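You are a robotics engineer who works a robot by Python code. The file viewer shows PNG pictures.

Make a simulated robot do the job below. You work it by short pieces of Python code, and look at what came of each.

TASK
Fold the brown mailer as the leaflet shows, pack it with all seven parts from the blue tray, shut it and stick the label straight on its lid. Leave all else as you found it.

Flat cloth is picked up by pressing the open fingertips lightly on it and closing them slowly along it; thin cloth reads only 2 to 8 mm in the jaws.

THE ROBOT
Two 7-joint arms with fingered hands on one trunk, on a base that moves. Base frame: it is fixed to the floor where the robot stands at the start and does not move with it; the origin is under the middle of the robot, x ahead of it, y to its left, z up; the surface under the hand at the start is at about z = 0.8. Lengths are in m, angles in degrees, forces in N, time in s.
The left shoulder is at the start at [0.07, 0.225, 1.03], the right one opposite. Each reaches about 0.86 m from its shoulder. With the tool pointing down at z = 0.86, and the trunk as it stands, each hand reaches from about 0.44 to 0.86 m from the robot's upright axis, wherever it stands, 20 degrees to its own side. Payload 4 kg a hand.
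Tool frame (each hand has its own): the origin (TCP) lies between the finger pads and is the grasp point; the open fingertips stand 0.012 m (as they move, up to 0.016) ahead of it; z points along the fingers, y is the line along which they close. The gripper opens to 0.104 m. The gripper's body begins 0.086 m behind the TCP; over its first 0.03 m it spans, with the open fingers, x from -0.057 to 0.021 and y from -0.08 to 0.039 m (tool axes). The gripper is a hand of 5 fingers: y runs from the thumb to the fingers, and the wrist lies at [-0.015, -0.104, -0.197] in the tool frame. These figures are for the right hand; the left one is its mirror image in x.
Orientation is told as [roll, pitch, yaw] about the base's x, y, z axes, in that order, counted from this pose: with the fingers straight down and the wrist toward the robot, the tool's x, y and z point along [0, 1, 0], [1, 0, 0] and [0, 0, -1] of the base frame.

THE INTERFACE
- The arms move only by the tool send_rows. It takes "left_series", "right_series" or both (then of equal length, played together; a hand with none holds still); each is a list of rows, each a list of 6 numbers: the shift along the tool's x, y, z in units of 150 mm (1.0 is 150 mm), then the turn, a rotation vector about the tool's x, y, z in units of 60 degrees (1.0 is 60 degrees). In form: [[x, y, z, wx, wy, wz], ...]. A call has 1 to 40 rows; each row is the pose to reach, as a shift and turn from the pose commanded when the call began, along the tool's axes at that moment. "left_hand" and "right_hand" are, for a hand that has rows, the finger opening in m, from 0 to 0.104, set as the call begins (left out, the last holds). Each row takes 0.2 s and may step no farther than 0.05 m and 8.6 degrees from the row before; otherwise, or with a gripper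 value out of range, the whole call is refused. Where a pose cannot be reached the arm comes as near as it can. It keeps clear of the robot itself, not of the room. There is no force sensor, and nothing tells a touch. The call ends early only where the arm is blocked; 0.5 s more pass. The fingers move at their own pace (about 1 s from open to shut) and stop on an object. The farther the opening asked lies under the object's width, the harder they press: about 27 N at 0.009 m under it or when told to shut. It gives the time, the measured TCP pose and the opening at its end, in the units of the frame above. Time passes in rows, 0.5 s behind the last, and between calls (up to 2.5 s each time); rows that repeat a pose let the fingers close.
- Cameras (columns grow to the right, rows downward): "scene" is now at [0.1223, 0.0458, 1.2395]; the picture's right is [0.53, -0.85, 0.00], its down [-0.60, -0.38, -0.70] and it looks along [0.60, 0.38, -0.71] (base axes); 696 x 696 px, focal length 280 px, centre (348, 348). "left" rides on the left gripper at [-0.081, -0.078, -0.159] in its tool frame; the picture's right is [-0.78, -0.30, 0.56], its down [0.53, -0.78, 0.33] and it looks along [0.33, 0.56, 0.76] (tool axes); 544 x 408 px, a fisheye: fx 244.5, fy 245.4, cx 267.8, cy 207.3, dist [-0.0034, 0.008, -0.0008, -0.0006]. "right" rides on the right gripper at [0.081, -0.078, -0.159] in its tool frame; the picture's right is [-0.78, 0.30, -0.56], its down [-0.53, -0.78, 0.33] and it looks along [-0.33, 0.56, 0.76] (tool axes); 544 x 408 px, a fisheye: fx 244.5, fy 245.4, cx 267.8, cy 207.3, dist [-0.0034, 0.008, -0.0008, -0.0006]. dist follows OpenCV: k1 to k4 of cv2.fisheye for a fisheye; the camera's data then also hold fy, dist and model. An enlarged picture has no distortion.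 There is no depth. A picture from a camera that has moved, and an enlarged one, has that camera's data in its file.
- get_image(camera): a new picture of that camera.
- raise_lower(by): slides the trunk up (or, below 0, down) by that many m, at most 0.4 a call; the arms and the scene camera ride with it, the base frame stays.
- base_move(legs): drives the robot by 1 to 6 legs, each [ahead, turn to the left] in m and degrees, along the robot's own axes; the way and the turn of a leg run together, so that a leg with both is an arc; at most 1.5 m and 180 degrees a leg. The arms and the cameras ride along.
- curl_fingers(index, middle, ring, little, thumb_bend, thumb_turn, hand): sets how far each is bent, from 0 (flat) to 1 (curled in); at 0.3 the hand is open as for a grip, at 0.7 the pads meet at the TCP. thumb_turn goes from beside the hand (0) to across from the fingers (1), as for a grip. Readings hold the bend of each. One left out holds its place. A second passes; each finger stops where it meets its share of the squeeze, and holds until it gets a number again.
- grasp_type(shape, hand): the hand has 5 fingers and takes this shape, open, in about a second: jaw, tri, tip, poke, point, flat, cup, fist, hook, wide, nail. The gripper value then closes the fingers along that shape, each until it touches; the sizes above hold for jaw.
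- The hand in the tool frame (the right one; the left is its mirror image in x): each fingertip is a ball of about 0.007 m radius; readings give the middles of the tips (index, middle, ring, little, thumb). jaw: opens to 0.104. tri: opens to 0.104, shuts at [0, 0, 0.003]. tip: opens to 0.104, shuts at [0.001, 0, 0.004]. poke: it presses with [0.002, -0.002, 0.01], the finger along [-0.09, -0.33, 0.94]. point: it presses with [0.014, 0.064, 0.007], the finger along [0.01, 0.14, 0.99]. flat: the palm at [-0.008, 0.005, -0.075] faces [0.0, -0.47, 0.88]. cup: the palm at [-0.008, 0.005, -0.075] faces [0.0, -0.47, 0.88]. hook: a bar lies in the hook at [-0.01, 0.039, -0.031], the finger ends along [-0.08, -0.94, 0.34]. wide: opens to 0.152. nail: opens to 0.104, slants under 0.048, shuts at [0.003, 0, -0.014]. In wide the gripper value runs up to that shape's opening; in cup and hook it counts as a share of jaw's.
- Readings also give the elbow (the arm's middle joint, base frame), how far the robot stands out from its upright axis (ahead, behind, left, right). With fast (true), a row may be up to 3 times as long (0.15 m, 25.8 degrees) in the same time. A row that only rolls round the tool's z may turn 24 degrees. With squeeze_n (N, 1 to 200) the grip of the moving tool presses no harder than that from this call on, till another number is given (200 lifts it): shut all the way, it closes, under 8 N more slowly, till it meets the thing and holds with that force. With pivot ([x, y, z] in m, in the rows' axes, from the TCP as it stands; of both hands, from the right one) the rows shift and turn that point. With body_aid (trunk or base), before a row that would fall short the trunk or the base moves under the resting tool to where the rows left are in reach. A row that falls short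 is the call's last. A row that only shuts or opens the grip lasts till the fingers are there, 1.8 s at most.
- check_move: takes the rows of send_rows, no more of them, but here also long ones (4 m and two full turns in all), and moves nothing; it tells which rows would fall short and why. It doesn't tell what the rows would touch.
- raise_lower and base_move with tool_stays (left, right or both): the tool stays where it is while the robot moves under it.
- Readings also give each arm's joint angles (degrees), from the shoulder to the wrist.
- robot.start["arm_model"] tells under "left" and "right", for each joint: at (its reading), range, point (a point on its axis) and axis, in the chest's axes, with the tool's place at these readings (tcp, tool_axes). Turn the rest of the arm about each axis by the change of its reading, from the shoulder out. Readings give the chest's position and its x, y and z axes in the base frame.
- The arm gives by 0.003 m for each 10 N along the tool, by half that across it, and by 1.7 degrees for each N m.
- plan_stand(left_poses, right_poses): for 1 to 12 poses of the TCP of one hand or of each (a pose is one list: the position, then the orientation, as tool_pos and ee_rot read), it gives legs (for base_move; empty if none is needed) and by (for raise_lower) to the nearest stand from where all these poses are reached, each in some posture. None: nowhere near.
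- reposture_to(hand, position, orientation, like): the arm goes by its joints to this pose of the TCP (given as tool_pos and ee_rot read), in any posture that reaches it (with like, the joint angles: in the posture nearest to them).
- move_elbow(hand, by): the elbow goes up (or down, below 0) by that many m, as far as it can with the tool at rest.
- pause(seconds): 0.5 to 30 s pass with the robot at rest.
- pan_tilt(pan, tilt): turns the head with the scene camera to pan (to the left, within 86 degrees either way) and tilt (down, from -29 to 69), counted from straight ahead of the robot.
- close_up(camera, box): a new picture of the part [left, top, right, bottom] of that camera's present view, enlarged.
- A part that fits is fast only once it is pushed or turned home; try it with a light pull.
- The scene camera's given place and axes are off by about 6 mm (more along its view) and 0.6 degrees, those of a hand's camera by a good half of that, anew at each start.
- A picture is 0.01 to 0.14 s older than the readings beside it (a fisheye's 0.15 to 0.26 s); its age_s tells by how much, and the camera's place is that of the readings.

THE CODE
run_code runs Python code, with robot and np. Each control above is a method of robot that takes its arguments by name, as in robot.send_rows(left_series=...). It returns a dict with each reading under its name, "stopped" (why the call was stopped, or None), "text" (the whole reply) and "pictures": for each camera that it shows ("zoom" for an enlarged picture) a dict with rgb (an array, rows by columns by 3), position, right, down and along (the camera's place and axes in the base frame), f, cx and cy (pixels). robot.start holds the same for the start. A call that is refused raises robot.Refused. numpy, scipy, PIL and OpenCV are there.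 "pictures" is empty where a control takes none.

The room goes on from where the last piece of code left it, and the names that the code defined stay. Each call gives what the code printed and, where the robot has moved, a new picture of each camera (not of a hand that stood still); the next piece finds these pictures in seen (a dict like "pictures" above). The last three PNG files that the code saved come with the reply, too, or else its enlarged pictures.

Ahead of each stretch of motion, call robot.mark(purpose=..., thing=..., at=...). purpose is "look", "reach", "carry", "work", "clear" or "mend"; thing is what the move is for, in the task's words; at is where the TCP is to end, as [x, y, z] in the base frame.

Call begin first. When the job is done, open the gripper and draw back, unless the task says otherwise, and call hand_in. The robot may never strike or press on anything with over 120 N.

Request:
begin()

```text
The code runs in /workdir/runs/start0.
time_s: 0.0
left_tool_pos: [0.3215, 0.403, 0.927]
left_ee_rot: [-0.1, 0.0, 0.0]
left_finger_gap: 0.1039
left_shape: jaw
left_bend: [0.3, 0.3, 0.3, 0.3, 0.3, 0.97]
left_fingertips: [[-0.0061, 0.0572, 0.0027], [0.0109, 0.0593, 0.0044], [0.0281, 0.0598, 0.0002], [0.0425, 0.057, -0.0194], [-0.0001, -0.058, 0.0024]]
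left_joint angles: [-13.4, 61.1, 59.3, 139.5, 82.0, -106.9, 24.4]
left_elbow: [0.0474, 0.5206, 0.8862]
right_tool_pos: [0.5854, 0.059, 1.0227]
right_ee_rot: [0.0, 0.1, 0.0]
right_finger_gap: 0.1037
right_shape: jaw
right_bend: [0.3, 0.3, 0.3, 0.3, 0.3, 0.97]
right_fingertips: [[0.006, 0.0583, 0.0034], [-0.0108, 0.0583, 0.0043], [-0.0283, 0.059, -0.0002], [-0.043, 0.0573, -0.0191], [0.0, -0.0588, 0.0018]]
right_joint angles: [92.4, -0.3, -57.1, 76.9, 46.5, -108.1, 59.5]
right_elbow: [0.3993, -0.2062, 1.055]
trunk travel left (down, up): [-0.525, 0.415]
robot x, y, heading: [-0.0012, -0.0027, -0.3]
stands out: [0.661, 0.27, 0.595, 0.308]
chest position: [-0.0002, 0.0, 1.0304]
chest axes: [[1.0, 0.0, -0.0001], [0.0, 1.0, -0.0002], [0.0001, 0.0002, 1.0]]
head pan, tilt: [32.2, 45.2]
at 0 s; pictures: scene, right, left
```

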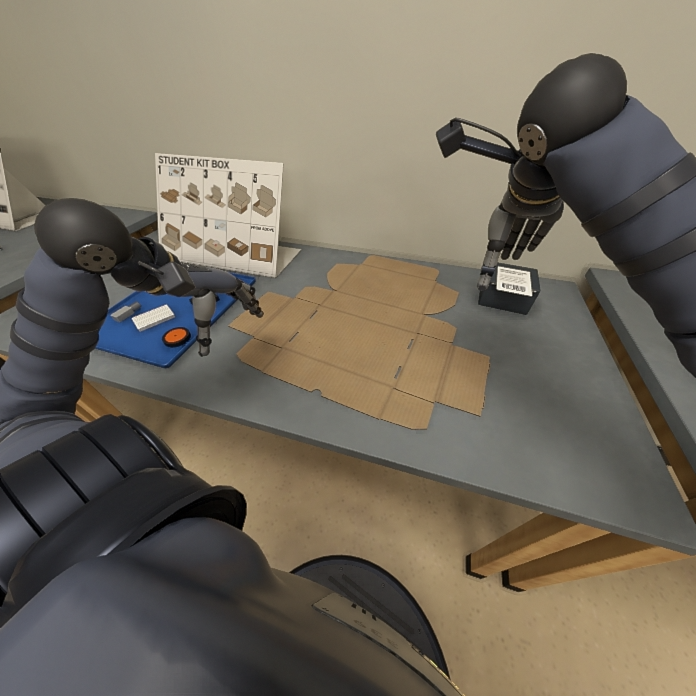

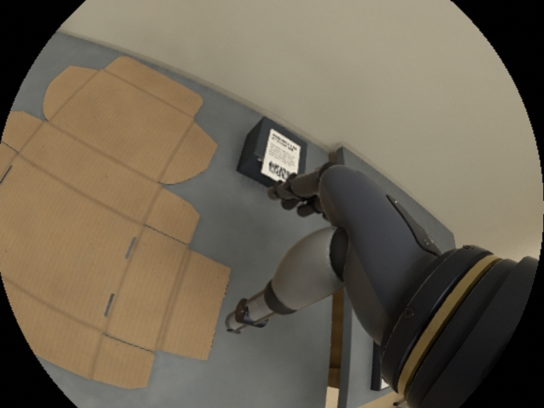

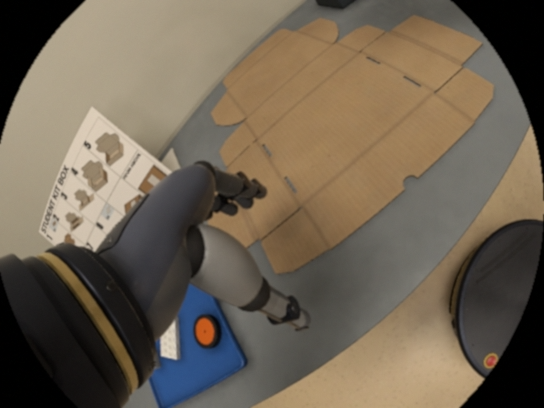

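```python
from PIL import Image
import json
print(robot.start.keys())
print(robot.start['text'] if 'text' in robot.start else '')
for k,v in robot.start['pictures'].items():
    print(k,{kk:(vv if kk!='rgb' else vv.shape) for kk,vv in v.items()})
r=robot.close_up(camera='scene',box=[150,145,290,285])
print(r['pictures']['zoom']['rgb'].shape)
Image.fromarray(r['pictures']['zoom']['rgb']).save('leaf.png')
print(robot.start['arm_model'])
```

```text
dict_keys(['stopped', 'text', 'time_s', 'left_tool_pos', 'left_ee_rot', 'left_finger_gap', 'left_shape', 'left_bend', 'left_fingertips', 'left_joint angles', 'left_elbow', 'right_tool_pos', 'right_ee_rot', 'right_finger_gap', 'right_shape', 'right_bend', 'right_fingertips', 'right_joint angles', 'right_elbow', 'trunk travel left (down, up)', 'robot x, y, heading', 'stands out', 'chest position', 'chest axes', 'head pan, tilt', 'pictures', 'arm_model'])
time_s: 0.0
left_tool_pos: [0.3215, 0.403, 0.927]
left_ee_rot: [-0.1, 0.0, 0.0]
left_finger_gap: 0.1039
left_shape: jaw
left_bend: [0.3, 0.3, 0.3, 0.3, 0.3, 0.97]
left_fingertips: [[-0.0061, 0.0572, 0.0027], [0.0109, 0.0593, 0.0044], [0.0281, 0.0598, 0.0002], [0.0425, 0.057, -0.0194], [-0.0001, -0.058, 0.0024]]
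left_joint angles: [-13.4, 61.1, 59.3, 139.5, 82.0, -106.9, 24.4]
left_elbow: [0.0474, 0.5206, 0.8862]
right_tool_pos: [0.5854, 0.059, 1.0227]
right_ee_rot: [0.0, 0.1, 0.0]
right_finger_gap: 0.1037
right_shape: jaw
right_bend: [0.3, 0.3, 0.3, 0.3, 0.3, 0.97]
right_fingertips: [[0.006, 0.0583, 0.0034], [-0.0108, 0.0583, 0.0043], [-0.0283, 0.059, -0.0002], [-0.043, 0.0573, -0.0191], [0.0, -0.0588, 0.0018]]
right_joint angles: [92.4, -0.3, -57.1, 76.9, 46.5, -108.1, 59.5]
right_elbow: [0.3993, -0.2062, 1.055]
trunk travel left (down, up): [-0.525, 0.415]
robot x, y, heading: [-0.0012, -0.0027, -0.3]
stands out: [0.661, 0.27, 0.595, 0.308]
chest position: [-0.0002, 0.0, 1.0304]
chest axes: [[1.0, 0.0, -0.0001], [0.0, 1.0, -0.0002], [0.0001, 0.0002, 1.0]]
head pan, tilt: [32.2, 45.2]
scene {'position': array([0.1223, 0.0458, 1.2395]), 'right': array([ 5.330e-01, -8.461e-01,  1.000e-04]), 'down': array([-0.6004, -0.3783, -0.7046]), 'along': array([ 0.5962,  0.3755, -0.7096]), 'f': 280.2, 'cx': 348.0, 'cy': 348.0, 'age_s': 0.02, 'rgb': (696, 696, 3)}
right {'position': array([0.5066, 0.1411, 1.1825]), 'right': array([ 0.2941, -0.7764,  0.5573]), 'down': array([-0.7771, -0.5338, -0.3336]), 'along': array([ 0.5565, -0.335 , -0.7604]), 'f': 244.5, 'cx': 267.8, 'cy': 207.3, 'fy': 245.4, 'dist': array([-0.0034,  0.008 , -0.0008, -0.0006]), 'model': 'fisheye', 'age_s': 0.213, 'rgb': (408, 544, 3)}
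left {'position': array([0.2416, 0.3217, 1.0859]), 'right': array([-0.2967, -0.7761, -0.5565]), 'down': array([-0.7772,  0.5348, -0.3315]), 'along': array([ 0.5548,  0.3342, -0.7619]), 'f': 244.5, 'cx': 267.8, 'cy': 207.3, 'fy': 245.4, 'dist': array([-0.0034,  0.008 , -0.0008, -0.0006]), 'model': 'fisheye', 'age_s': 0.206, 'rgb': (408, 544, 3)}
(696, 696, 3)
{'left': {'at': [-13.4, 61.07, 59.34, 139.53, 81.95, -106.92, 24.43], 'range': [[-66.0, 170.0], [-23.0, 147.0], [-147.0, 147.0], [2.0, 144.0], [-164.0, 164.0], [-115.0, 115.0], [-172.0, 172.0]], 'point': [[0.0699, 0.1548, 0.0001], [0.0699, 0.2248, 0.0001], [0.0588, 0.3114, -0.0465], [0.0463, 0.5219, -0.1428], [0.1067, 0.5004, -0.0645], [0.2164, 0.4169, 0.095], [0.2495, 0.4169, 0.051]], 'axis': [[0.0, -1.0, -0.0002], [0.9728, 0.0, -0.2316], [0.1121, -0.8753, 0.4705], [0.7334, -0.2466, -0.6335], [-0.5204, 0.3958, -0.7566], [-0.3303, -0.9104, -0.2491], [-0.602, -0.0001, 0.7985]], 'slides': [False, False, False, False, False, False, False], 'tcp': [0.3208, 0.402, -0.1023], 'tool_axes': [[0.0001, 1.0, 0.0002], [1.0, -0.0001, 0.0002], [0.0002, 0.0002, -1.0]]}, 'right': {'at': [92.39, -0.31, -57.11, 76.93, 46.46, -108.06, 59.49], 'range': [[-66.0, 170.0], [-23.0, 147.0], [-147.0, 147.0], [2.0, 144.0], [-164.0, 164.0], [-115.0, 115.0], [-172.0, 172.0]], 'point': [[0.0699, -0.1552, 0.0], [0.0699, -0.2252, 0.0], [0.1688, -0.2247, 0.0042], [0.399, -0.2066, 0.0247], [0.4384, -0.1291, 0.0764], [0.4804, 0.0436, 0.1898], [0.5135, 0.0436, 0.1459]], 'axis': [[0.0, -1.0, -0.0002], [0.0419, 0.0002, -0.9991], [0.9991, 0.0054, 0.0419], [-0.0322, -0.5433, 0.8389], [0.1994, 0.819, 0.538], [0.6878, -0.508, 0.5185], [0.6018, -0.0003, -0.7986]], 'slides': [False, False, False, False, False, False, False], 'tcp': [0.5849, 0.0585, -0.0074], 'tool_axes':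 [[0.0005, 1.0, 0.0], [1.0, -0.0005, 0.0], [0.0, 0.0, -1.0]]}}
at 0 s; pictures: leaf.png
```

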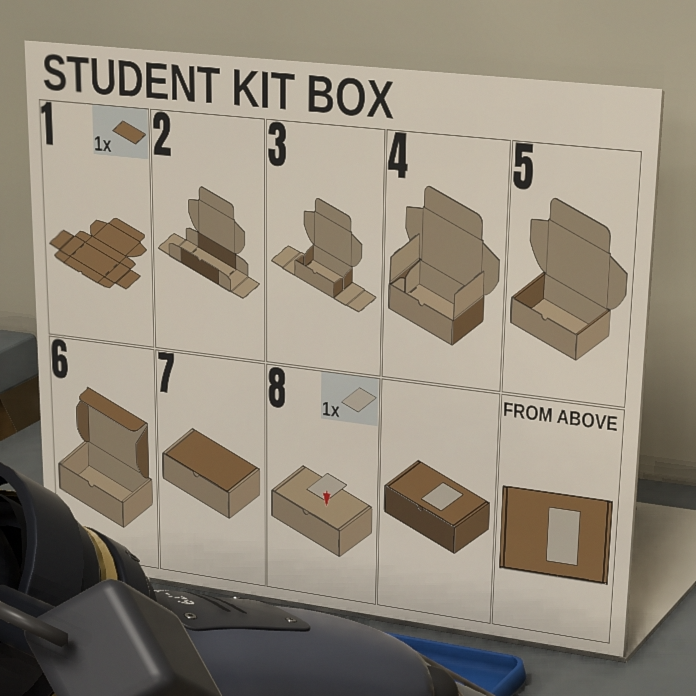

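```python
def zoom(box,name,cam='scene'):
    r=robot.close_up(camera=cam,box=list(box))
    z=r['pictures']['zoom']
    Image.fromarray(z['rgb']).save(name)
    return z
zoom([155,165,215,225],'a.png')
zoom([200,165,285,250],'b.png')
zoom([205,215,285,295],'c.png')
```

```text
at 0 s; pictures: a.png, b.png, c.png
```

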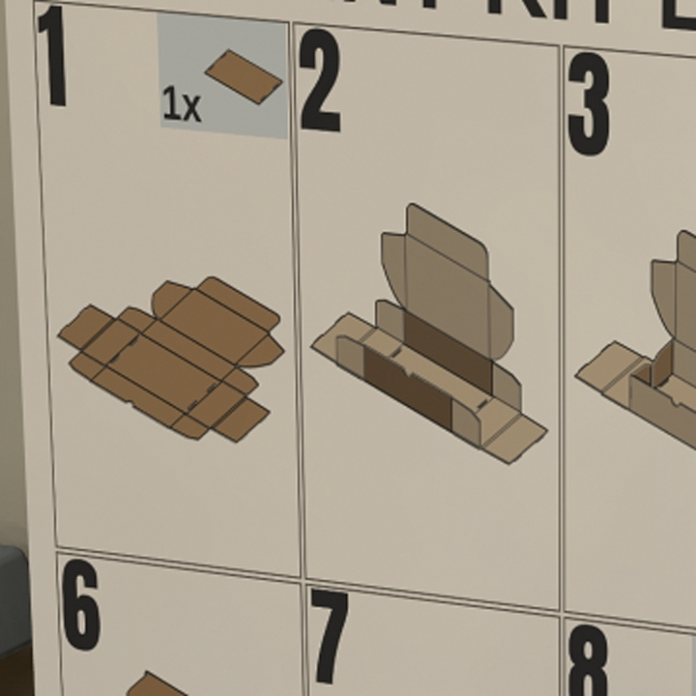

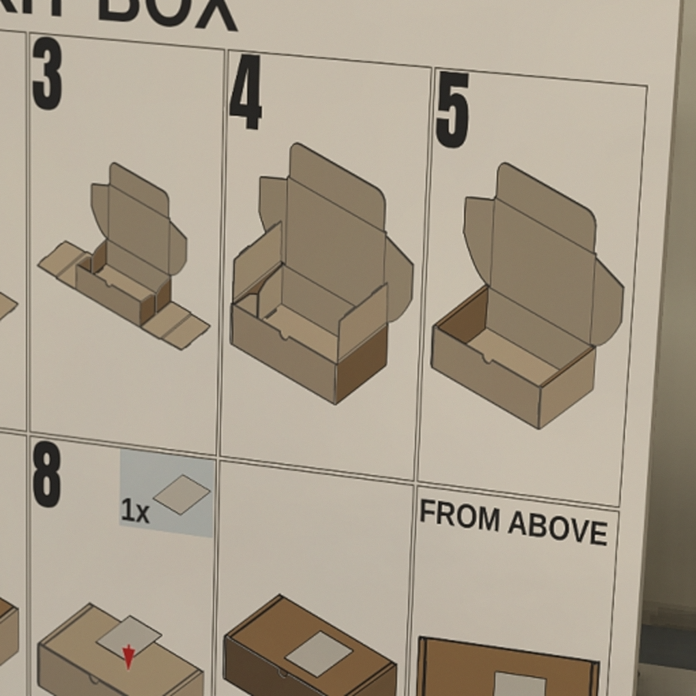

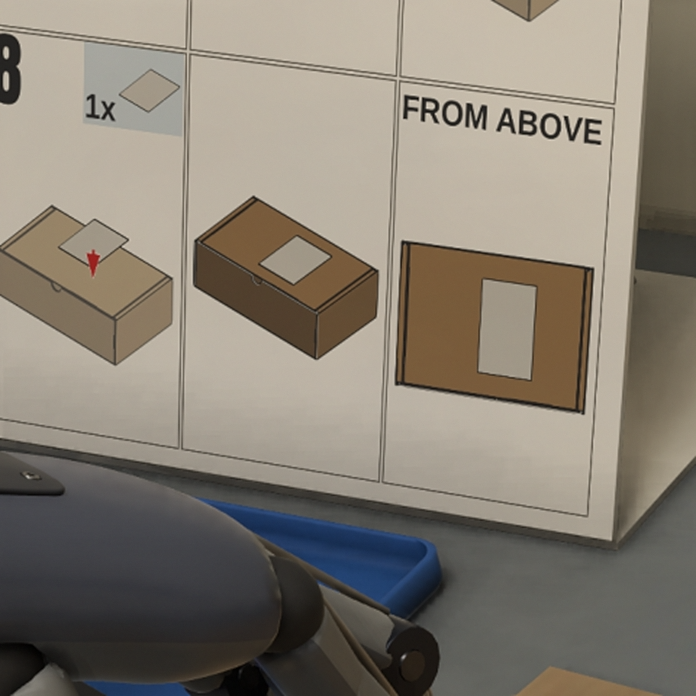

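```python
z_m=zoom([220,205,500,485],'a.png')
z_t=zoom([85,250,265,430],'b.png')
z_l=zoom([460,240,560,340],'c.png')
```

```text
at 0 s; pictures: a.png, b.png, c.png
```

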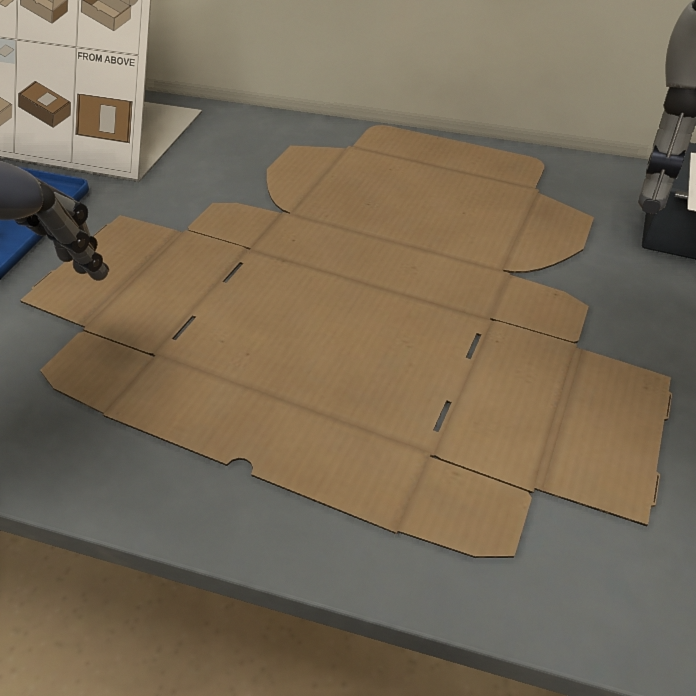

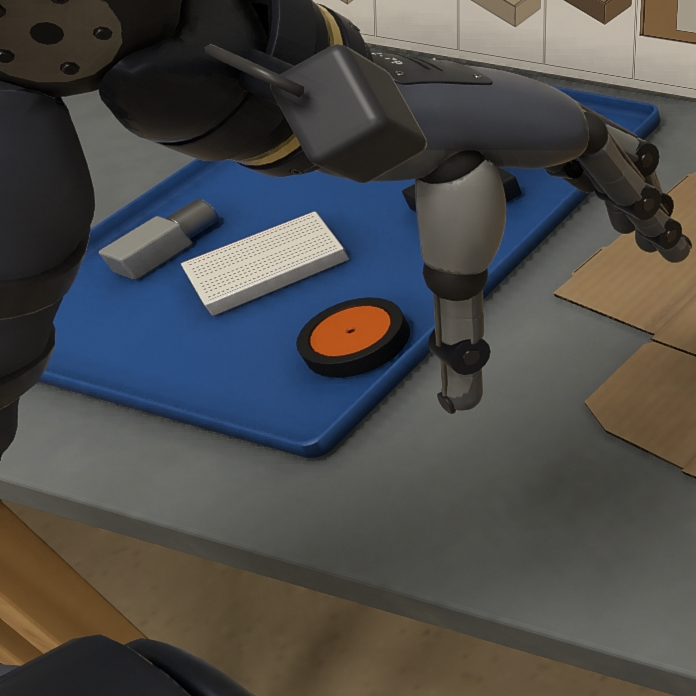

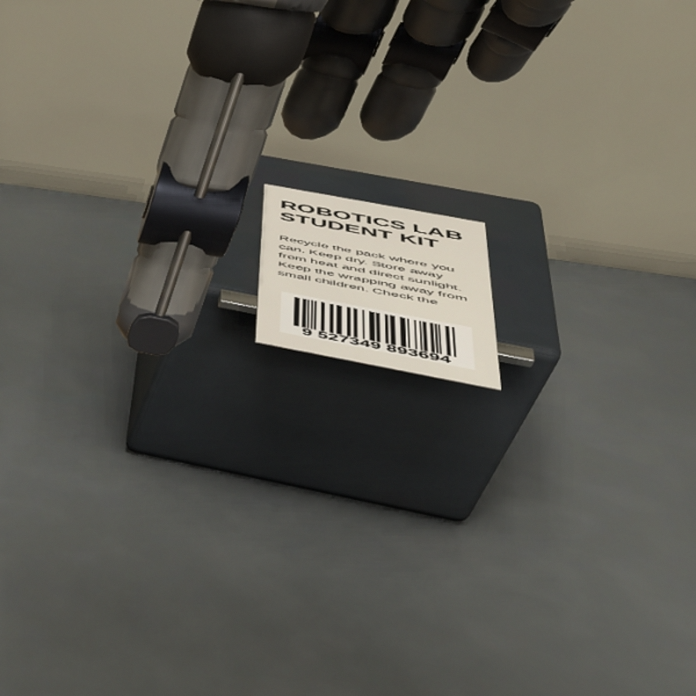

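```python
import cv2
from scipy.spatial.transform import Rotation as Rot
def ray(p,u,v):
    if p.get('model')=='fisheye':
        K=np.array([[p['f'],0,p['cx']],[0,p['fy'],p['cy']],[0,0,1.]])
        q=cv2.fisheye.undistortPoints(np.array([[[u,v]]],float),K,np.array(p['dist'],float))[0,0]
        x,y=q
    else:
        x=(u-p['cx'])/p['f']; y=(v-p['cy'])/p.get('fy',p['f'])
    d=np.array(p['along'])+x*np.array(p['right'])+y*np.array(p['down'])
    return np.array(p['position'],float),d/np.linalg.norm(d)
def onz(p,u,v,z):
    o,d=ray(p,u,v); return o+d*(z-o[2])/d[2]
def proj(p,P):
    P=np.atleast_2d(np.array(P,float))-np.array(p['position'])
    X=P@np.array(p['right']);Y=P@np.array(p['down']);Z=P@np.array(p['along'])
    if p.get('model')=='fisheye':
        r=np.hypot(X,Y)+1e-12; th=np.arctan2(r,Z);k=p['dist']
        td=th*(1+k[0]*th**2+k[1]*th**4+k[2]*th**6+k[3]*th**8)
        return np.stack([p['cx']+p['f']*td*X/r,p['cy']+p['fy']*td*Y/r],-1)
    Z=np.where(Z<1e-4,1e-4,Z)
    return np.stack([p['cx']+p['f']*X/Z,p['cy']+p.get('fy',p['f'])*Y/Z],-1)
def tri(obs):
    A=np.zeros((3,3));b=np.zeros(3);rs=[]
    for p,u,v in obs:
        o,d=ray(p,u,v);M=np.eye(3)-np.outer(d,d);A+=M;b+=M@o;rs.append((o,M))
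    X=np.linalg.solve(A,b)
    return X,[round(float(np.linalg.norm(M@(X-o))),4) for o,M in rs]
def ortho(p,z,x0,x1,y0,y1,res=0.001,grid=0.05):
    # picture: up = +x, left = +y
    xs=np.arange(x1,x0,-res);ys=np.arange(y1,y0,-res)
    XX,YY=np.meshgrid(xs,ys,indexing='ij')
    uv=proj(p,np.stack([XX.ravel(),YY.ravel(),np.full(XX.size,z)],1)).reshape(*XX.shape,2).astype(np.float32)
    im=cv2.remap(p['rgb'],uv[...,0]-0.5*0,uv[...,1]-0.5*0,cv2.INTER_CUBIC)
    im=np.ascontiguousarray(im)
    if grid:
        for gx in np.arange(np.ceil(x0/grid)*grid,x1,grid):
            r=int(round((x1-gx)/res)); cv2.line(im,(0,r),(12,r),(255,255,0),1); cv2.putText(im,'%.2f'%gx,(14,r+4),0,0.35,(255,255,0),1)
            for gy in np.arange(np.ceil(y0/grid)*grid,y1,grid):
                c=int(round((y1-gy)/res)); cv2.circle(im,(c,r),1,(255,0,0),-1)
        for gy in np.arange(np.ceil(y0/grid)*grid,y1,grid):
            c=int(round((y1-gy)/res)); cv2.line(im,(c,0),(c,12),(255,255,0),1); cv2.putText(im,'%.2f'%gy,(c-14,24),0,0.35,(255,255,0),1)
    return im
def save(im,name): Image.fromarray(im).save(name)
S0=robot.start['pictures']
print({k:v for k,v in z_m.items() if k!='rgb'})
save(ortho(z_m,0.8,0.25,0.85,-0.15,0.65),'a.png')
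save(ortho(S0['right'],0.8,0.25,0.85,-0.15,0.65),'b.png')
save(ortho(S0['left'],0.8,0.25,0.85,-0.15,0.65),'c.png')
```

```text
{'position': array([0.1223, 0.0458, 1.2395]), 'right': array([ 5.330e-01, -8.461e-01,  1.000e-04]), 'down': array([-0.6004, -0.3783, -0.7046]), 'along': array([ 0.5962,  0.3755, -0.7096]), 'f': 696.4, 'cx': 318.2, 'cy': 355.5, 'age_s': 0.02}
at 0 s; pictures: a.png, b.png, c.png
```

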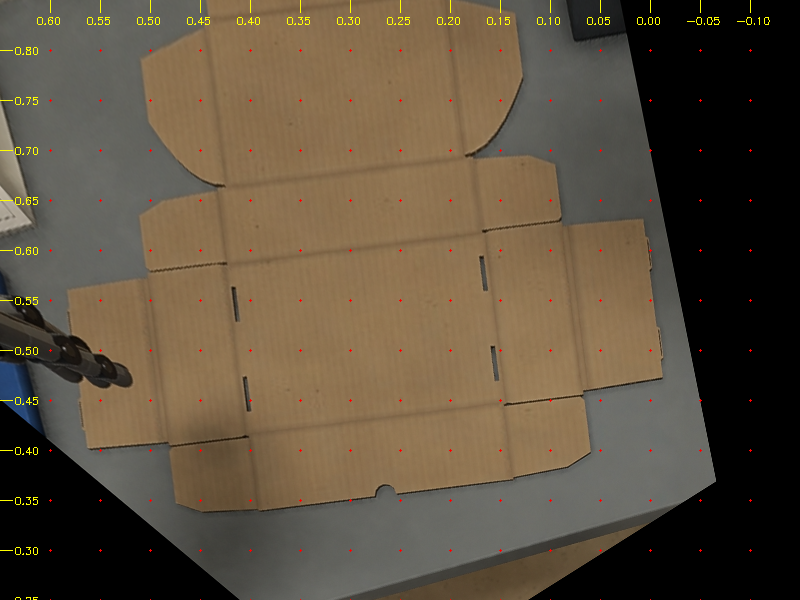

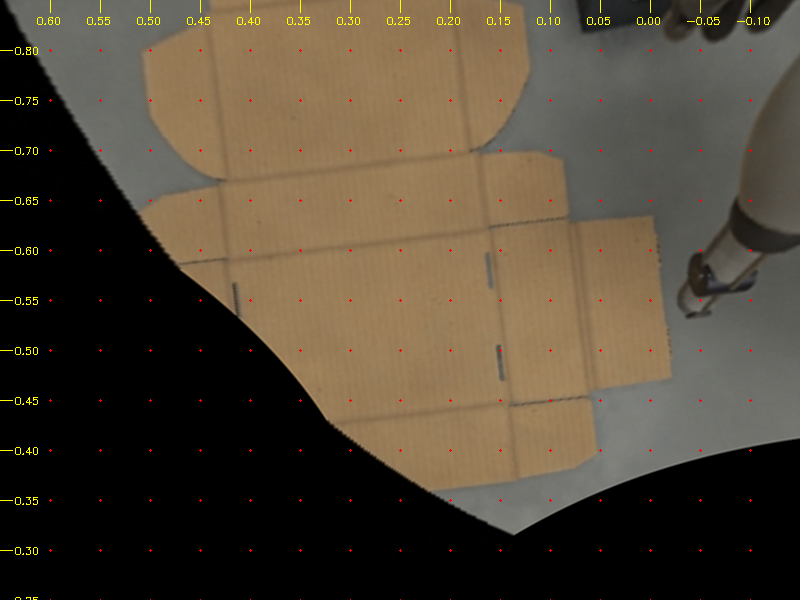

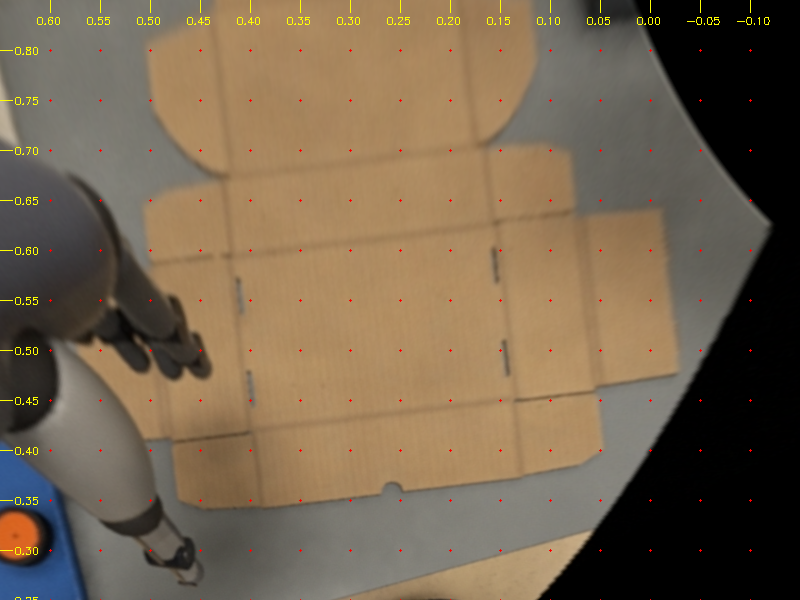

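```python
z1=zoom([380,370,450,440],'a.png')
z2=zoom([430,340,500,410],'b.png')
z3=zoom([225,310,325,410],'c.png')
```

```text
at 0 s; pictures: a.png, b.png, c.png
```

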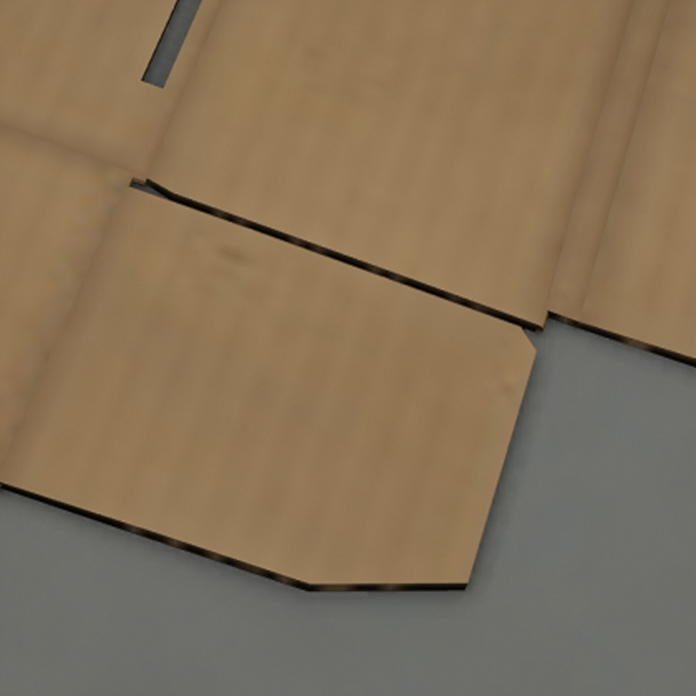

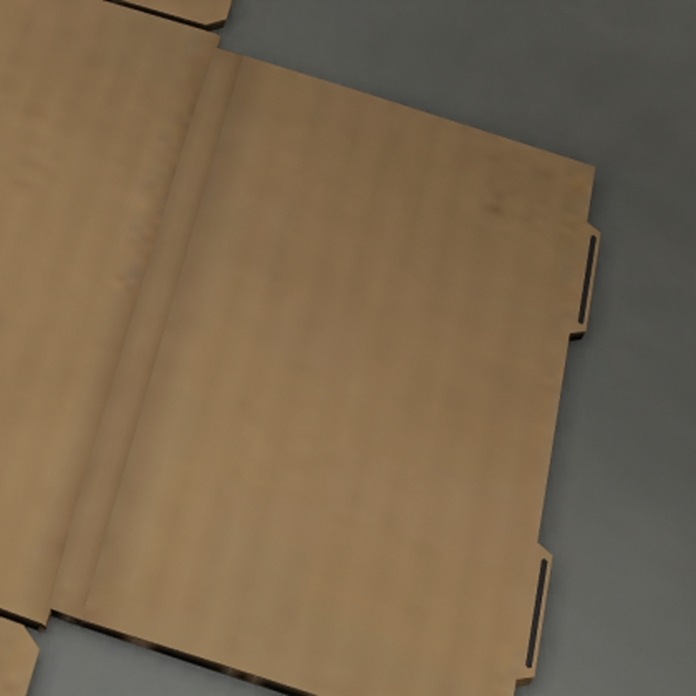

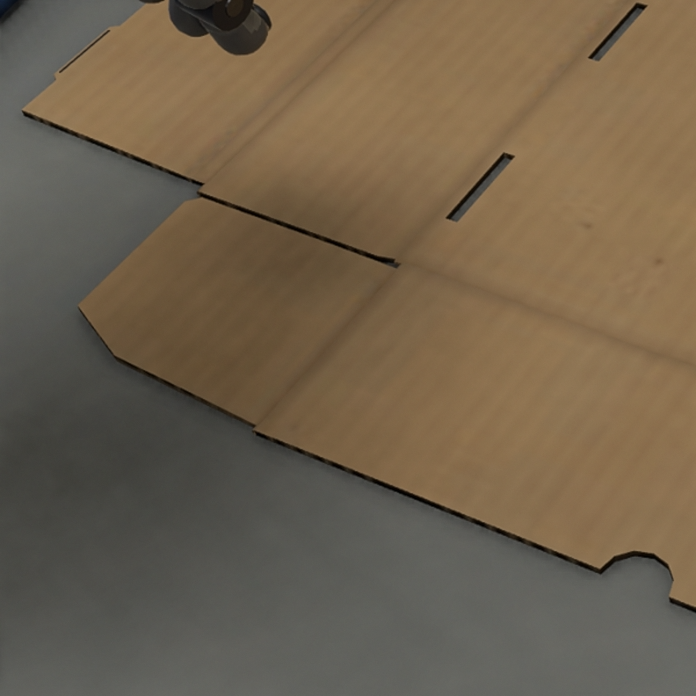

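```python
save(ortho(S0['scene'],0.803,0.0,1.25,-0.5,1.2,res=0.0016,grid=0.1),'a.png')
zr=zoom([0,40,300,400],'b.png','right')
zl=zoom([200,0,510,290],'c.png','left')
for z in (zr,zl): print({k:v for k,v in z.items() if k!='rgb'},z['rgb'].shape)
```

```text
{'position': array([0.5066, 0.1411, 1.1825]), 'right': array([ 0.2941, -0.7764,  0.5573]), 'down': array([-0.7771, -0.5338, -0.3336]), 'along': array([ 0.5565, -0.335 , -0.7604]), 'f': 126.8, 'cx': 271.8, 'cy': 271.8, 'age_s': 0.213} (544, 544, 3)
{'position': array([0.2416, 0.3217, 1.0859]), 'right': array([-0.2967, -0.7761, -0.5565]), 'down': array([-0.7772,  0.5348, -0.3315]), 'along': array([ 0.5548,  0.3342, -0.7619]), 'f': 201.8, 'cx': 111.1, 'cy': 432.5, 'age_s': 0.206} (544, 544, 3)
at 0 s; pictures: a.png, b.png, c.png
```

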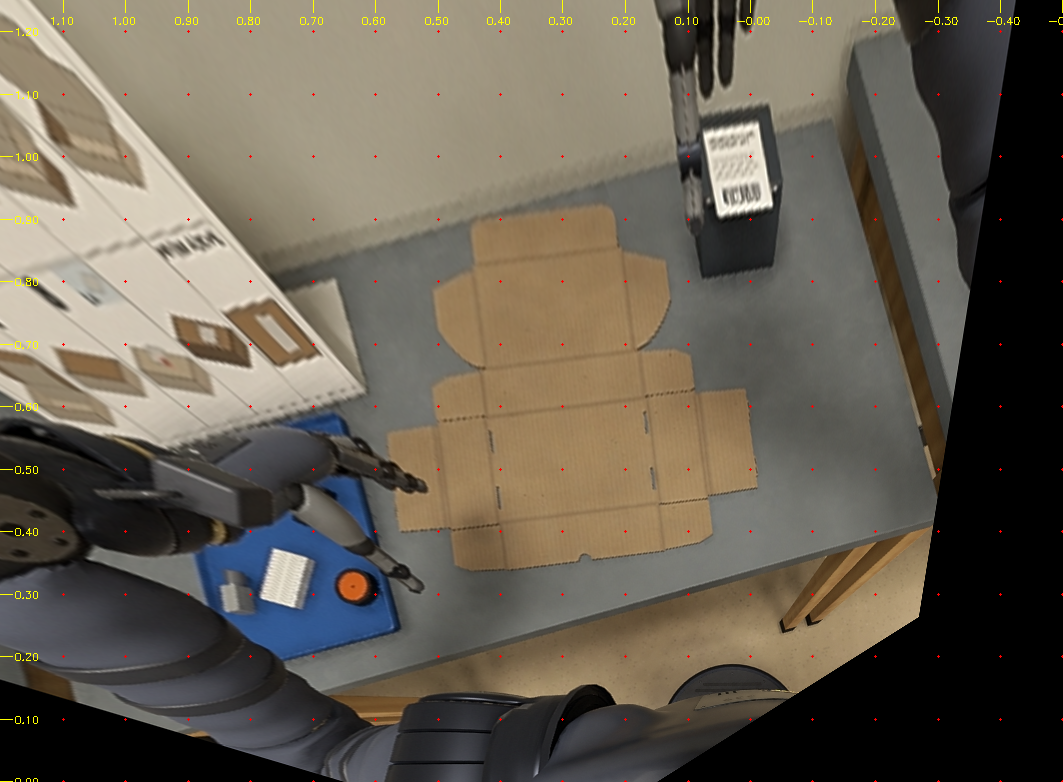

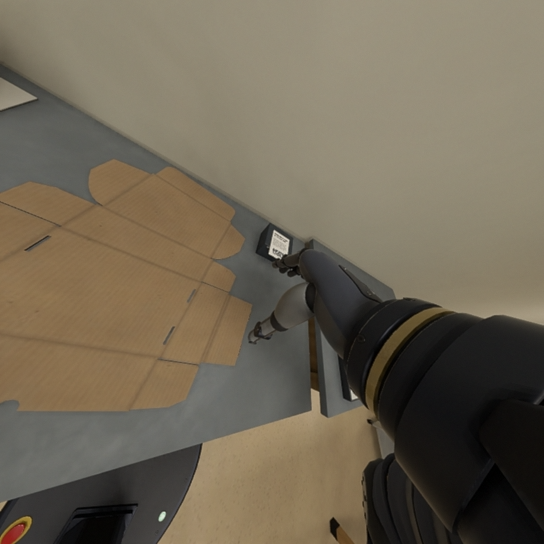

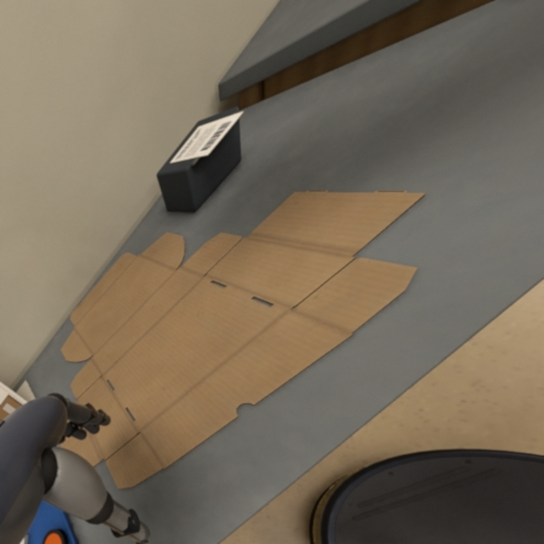

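```python
def pic(cam): return robot.get_image(camera=cam)['pictures'][cam]
def zoom_world(cam,pts,margin=4,p=None):
    p=p or pic(cam)
    uv=proj(p,pts);H,W=p['rgb'].shape[:2]
    c=(uv.min(0)+uv.max(0))/2; h=max((uv.max(0)-uv.min(0)).max()/2+margin,12)
    box=[max(0,c[0]-h),max(0,c[1]-h),min(W,c[0]+h),min(H,c[1]+h)]
    return robot.close_up(camera=cam,box=[int(round(b)) for b in box])['pictures']['zoom']
def top(cam,z,x0,x1,y0,y1,res=0.0005,grid=0.02):
    zz=zoom_world(cam,[[x,y,z] for x in(x0,x1) for y in(y0,y1)])
    return ortho(zz,z,x0,x1,y0,y1,res,grid),zz
ims=[]
for cam,n in(('scene','a'),('right','b'),('left','c')):
    im,zz=top(cam,0.805,0.34,0.72,-0.04,0.30,res=0.0004,grid=0.02)
    save(im,n+'.png')
```

```text
at 0 s; pictures: a.png, b.png, c.png
```

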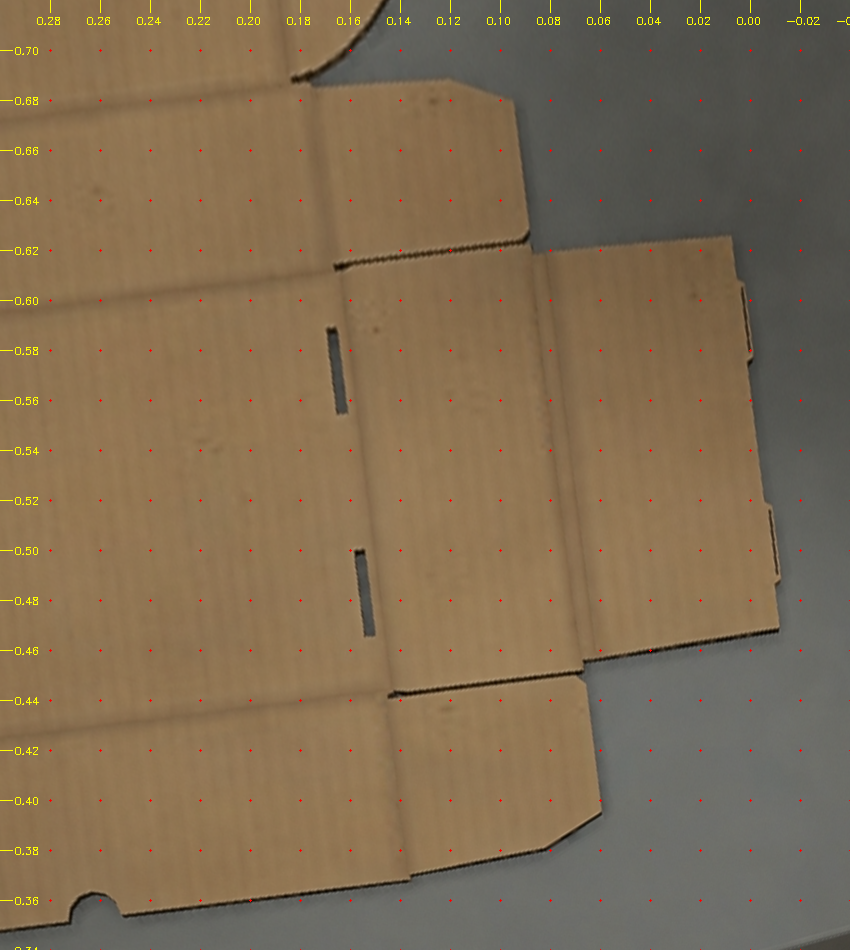

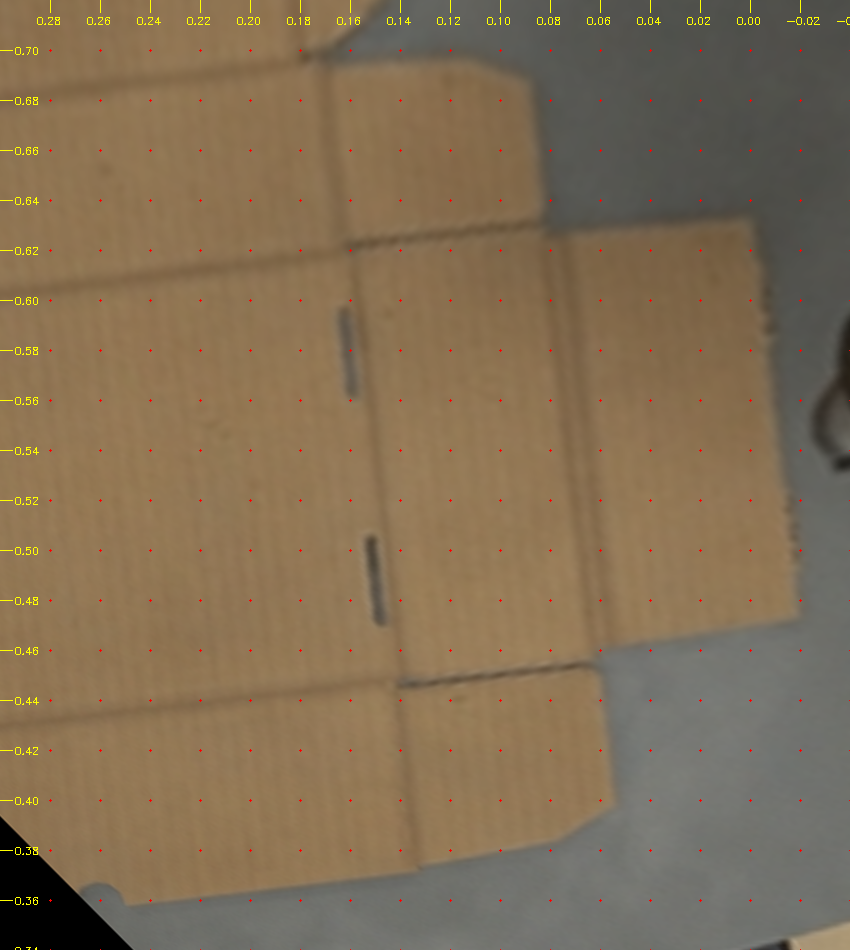

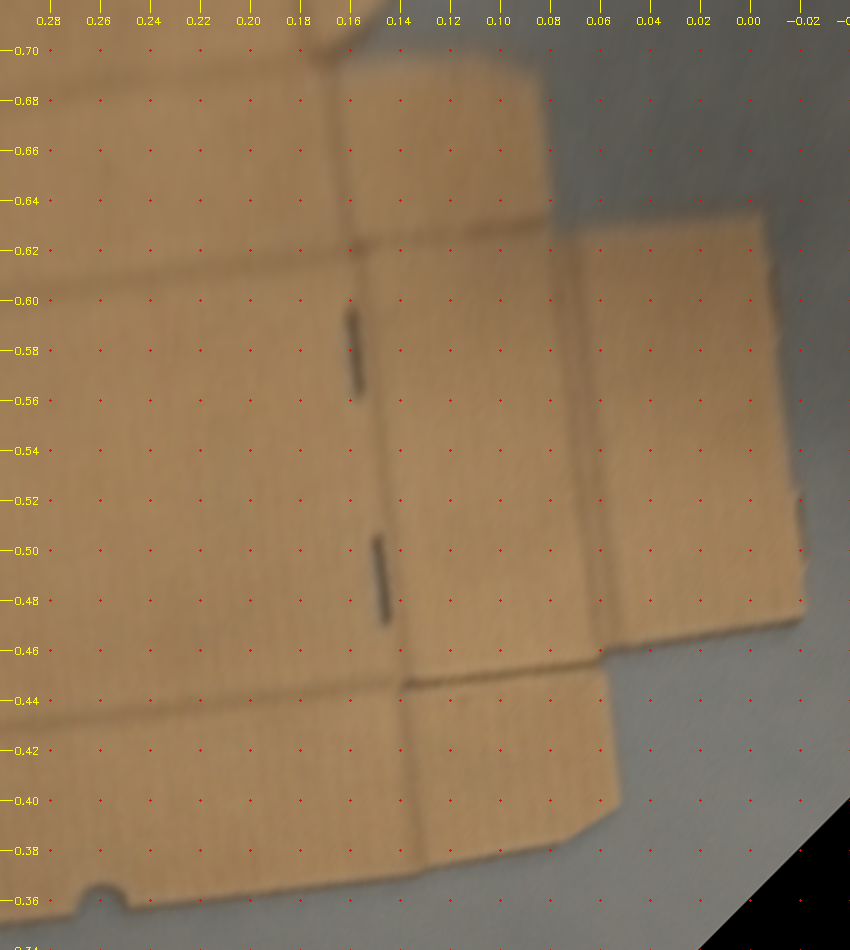

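```python
z1=zoom([215,285,285,355],'a.png','right')
z2=zoom([235,290,275,330],'b.png','scene')
z3=zoom([185,320,225,360],'c.png','scene')
```

```text
at 0 s; pictures: a.png, b.png, c.png
```

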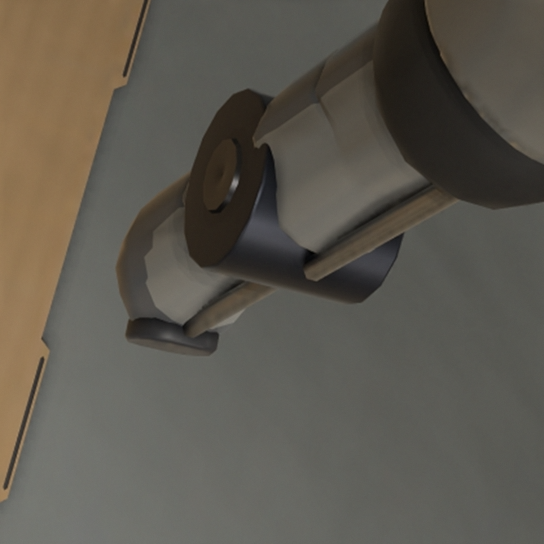

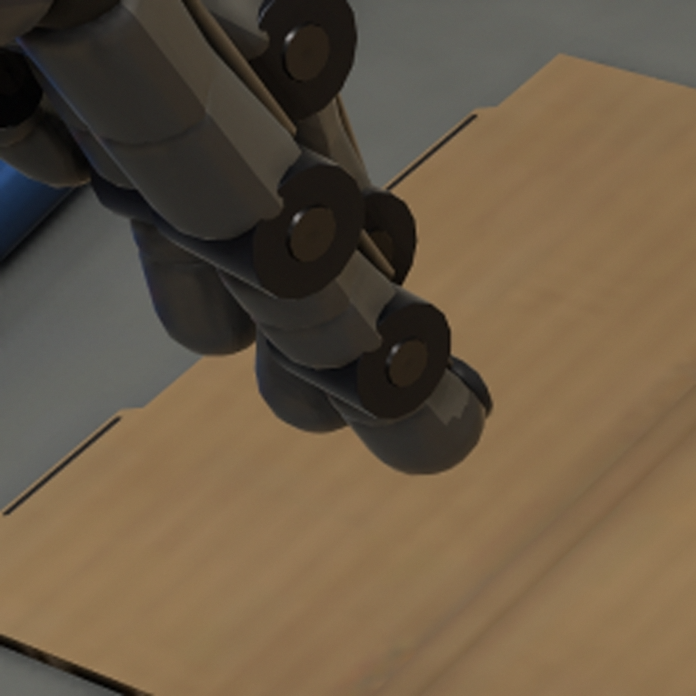

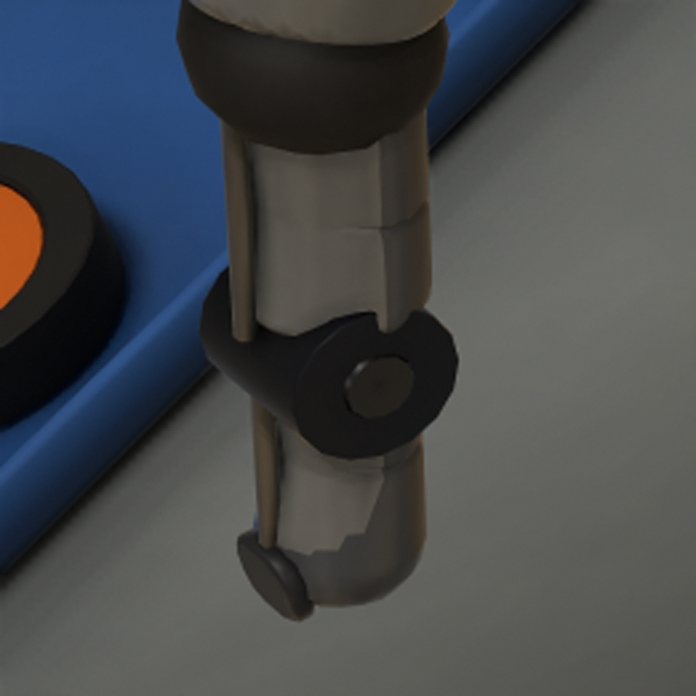

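```python
AM=robot.start['arm_model']
R0=np.array([[0,1,0],[1,0,0],[0,0,-1.]])
def eul2R(e): return Rot.from_euler('xyz',e,degrees=True).as_matrix()@R0
def R2eul(R): return Rot.from_matrix(R@R0.T).as_euler('xyz',degrees=True)
def rv(ax,deg):
    ax=np.array(ax,float); return Rot.from_rotvec(ax/np.linalg.norm(ax)*np.radians(deg)).as_matrix()
def _rod(a,t):
    K=np.array([[0,-a[2],a[1]],[a[2],0,-a[0]],[-a[1],a[0],0]]);return np.eye(3)+np.sin(t)*K+(1-np.cos(t))*K@K
_M={}
for h in('left','right'):
    m=AM[h];ax=np.array(m['axis'],float);ax/=np.linalg.norm(ax,axis=1)[:,None]
    _M[h]=(np.array(m['at']),np.array(m['point']),ax,np.array(m['tcp']),Rot.from_matrix(np.array(m['tool_axes']).T).as_matrix(),np.array(m['range']))
def fk(h,q):
    at,pt,ax,tcp,Rt,rg=_M[h];R=np.eye(3);t=np.zeros(3);P=[];A=[]
    for i in range(7):
        P.append(R@pt[i]+t);A.append(R@ax[i])
        Ri=_rod(ax[i],np.radians(q[i]-at[i]));t=t+R@(pt[i]-Ri@pt[i]);R=R@Ri
    return R@tcp+t,R@Rt,np.array(P),np.array(A)
def ik(h,p,R,q0,it=80,center=0.02):
    rg=_M[h][5];q=np.array(q0,float);mid=rg.mean(1);hw=(rg[:,1]-rg[:,0])/2
    for k in range(it):
        pp,RR,P,A=fk(h,q)
        e=np.r_[p-pp,0.25*Rot.from_matrix(R@RR.T).as_rotvec()]
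        J=np.vstack([np.cross(A,pp-P).T,0.25*A.T])
        s=(q-mid)/hw
        w=np.ones(7)
        for _ in range(2):
            Jw=J*w;Jp=(w[:,None])*(Jw.T@np.linalg.inv(Jw@Jw.T+1e-5*np.eye(6)))
            dq=Jp@e+(np.eye(7)-Jp@J)@(-center*10*s**5*w*(k<it-10))
            blk=((q<=rg[:,0]+1e-6)&(dq<0))|((q>=rg[:,1]-1e-6)&(dq>0))
            if not blk.any():break
            w[blk]=1e-3
        n=np.abs(dq).max()
        if n>0.3:dq*=0.3/n
        q=np.clip(q+np.degrees(dq),rg[:,0],rg[:,1])
    pp,RR,P,A=fk(h,q)
    err=np.linalg.norm(p-pp)+0.25*np.linalg.norm(Rot.from_matrix(R@RR.T).as_rotvec())
    marg=np.min(np.minimum(q-rg[:,0],rg[:,1]-q))
    return q,err,marg,P
qR=robot.start['right_joint angles'];qL=robot.start['left_joint angles']
for cz in(1.03,1.13,1.23,1.33):
  for d in(0.40,0.48,0.56):
    out=[]
    for (du,v,z,e) in[(0,-0.05,0.81,[0,0,0]),(-0.15,-0.05,0.81,[0,0,0]),(0,-0.25,0.81,[0,0,90]),(0,-0.13,0.95,[0,0,90]),(0,-0.13,0.85,[0,0,45]),(0.2,-0.15,0.81,[0,0,0]),(0.2,-0.18,0.81,[0,0,90]),(-0.09,0,0.88,[0,-40,0]),(0,-0.25,0.81,[0,0,-80]),(0,-0.25,0.81,[-40,0,0]),(0,-0.1,0.9,[50,0,0])]:
        q,er,mg,P=ik('right',np.array([d+du,v,z-cz]),eul2R(e),[40,30,-50,100,40,-70,30])
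        out.append('%4d'%mg if er<0.002 else '   X')
    print(cz,d,''.join(out))
```

```text
1.03 0.4    8   X  27  26   6  35  32   X   8   2   X
1.03 0.48   22   X  35  32  22  39  25   2  11  11  14
1.03 0.56   31   9  31  28  40  39   X  11  13  15  31
1.13 0.4   12   X  31  21   8  38  37   6   5   1   3
1.13 0.48   23   3  41  38  24  45  12  10   9   3  18
1.13 0.56   30  14  36  34  42  36   X  18  13  13  34
1.23 0.4   24   9  41  23  17  48  41  20  11  24  15
1.23 0.48   30  15  46  41  32  43   X  24  12  21  28
1.23 0.56   38  25  40  39  49  27   X  31  12  25  44
1.33 0.4   39  26  56  31  31  45  19  39  19  33  31
1.33 0.48   40  32  49  49  45  36   X  37  20  33  43
1.33 0.56   37  41  39  44  55   X   X  34  22  38  55
at 0 s; pictures: none, as the robot has not moved
```

```python
robot.mark(purpose='look',thing='blue tray and the way to the mailer',at=[0.585,0.059,1.243])
r=robot.raise_lower(by=0.22)
r=robot.pan_tilt(pan=62,tilt=50)
print(r['text'])
```

```text
time_s: 4.6
left_tool_pos: [0.3223, 0.4016, 1.1483]
left_ee_rot: [-0.1, 0.0, 0.0]
left_finger_gap: 0.1039
left_shape: jaw
left_bend: [0.3, 0.3, 0.3, 0.3, 0.3, 0.97]
left_fingertips: [[-0.0061, 0.0572, 0.0027], [0.0109, 0.0593, 0.0044], [0.0281, 0.0598, 0.0002], [0.0425, 0.057, -0.0194], [-0.0001, -0.058, 0.0024]]
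left_joint angles: [-13.2, 61.2, 59.2, 139.5, 82.0, -107.0, 24.5]
left_elbow: [0.0462, 0.5223, 1.1065]
right_tool_pos: [0.5853, 0.059, 1.2429]
right_ee_rot: [0.0, 0.1, 0.0]
right_finger_gap: 0.1037
right_shape: jaw
right_bend: [0.3, 0.3, 0.3, 0.3, 0.3, 0.97]
right_fingertips: [[0.006, 0.0583, 0.0034], [-0.0108, 0.0583, 0.0043], [-0.0283, 0.059, -0.0002], [-0.043, 0.0573, -0.0191], [0.0, -0.0588, 0.0018]]
right_joint angles: [92.3, -0.4, -57.0, 76.9, 46.3, -108.2, 59.4]
right_elbow: [0.4025, -0.2073, 1.2739]
trunk travel left (down, up): [-0.745, 0.195]
robot x, y, heading: [-0.0012, -0.0027, -0.3]
stands out: [0.661, 0.27, 0.595, 0.308]
chest position: [0.0001, 0.0001, 1.2492]
chest axes: [[1.0, 0.0, -0.0001], [0.0, 1.0, -0.0002], [0.0001, 0.0002, 1.0]]
head pan, tilt: [62.0, 49.9]
at 5 s; pictures: scene, right, left
```

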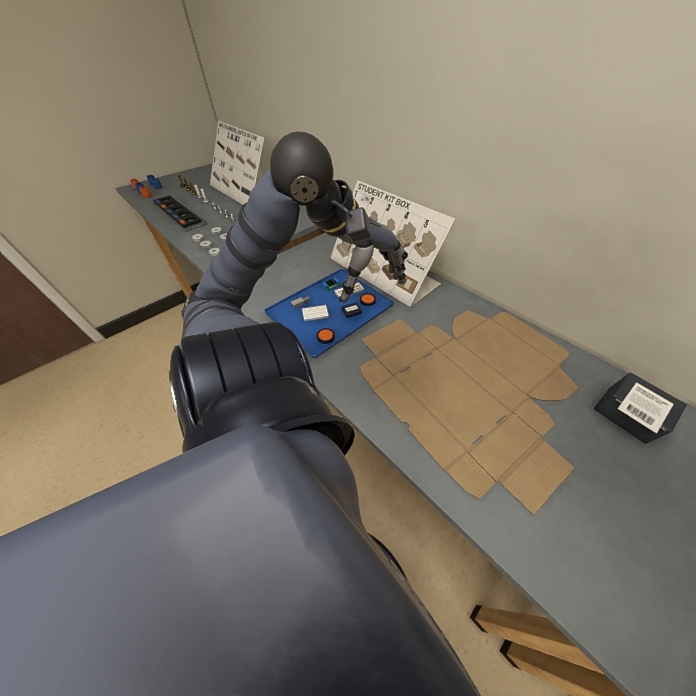

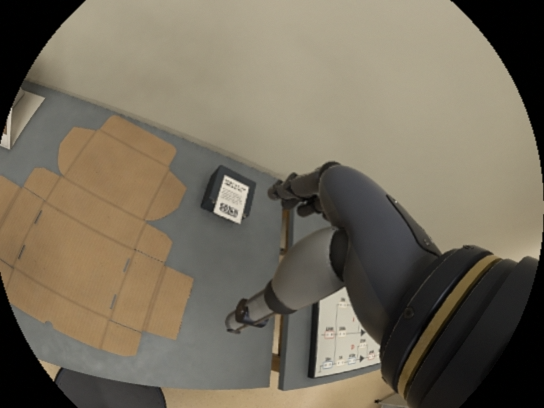

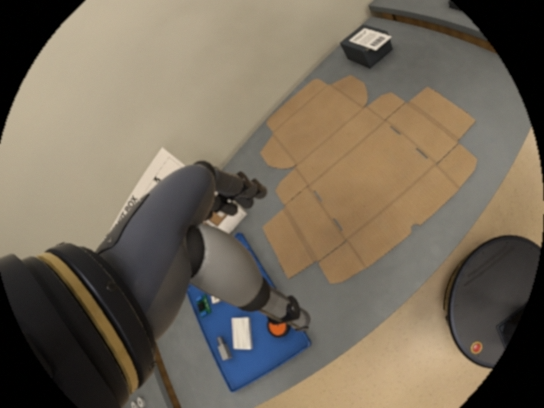

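```python
S1=dict(seen)
zt1=zoom([270,250,400,380],'a.png')
zm1=zoom([350,290,590,530],'b.png')
zm1r=zoom([0,110,200,360],'c.png','right')
zm1l=robot.close_up(camera='left',box=[255,60,485,290])['pictures']['zoom']
zl1=robot.close_up(camera='scene',box=[585,355,695,465])['pictures']['zoom']
zl1r=robot.close_up(camera='right',box=[190,155,270,235])['pictures']['zoom']
zl1l=robot.close_up(camera='left',box=[330,10,400,80])['pictures']['zoom']
```

```text
at 5 s; pictures: a.png, b.png, c.png
```

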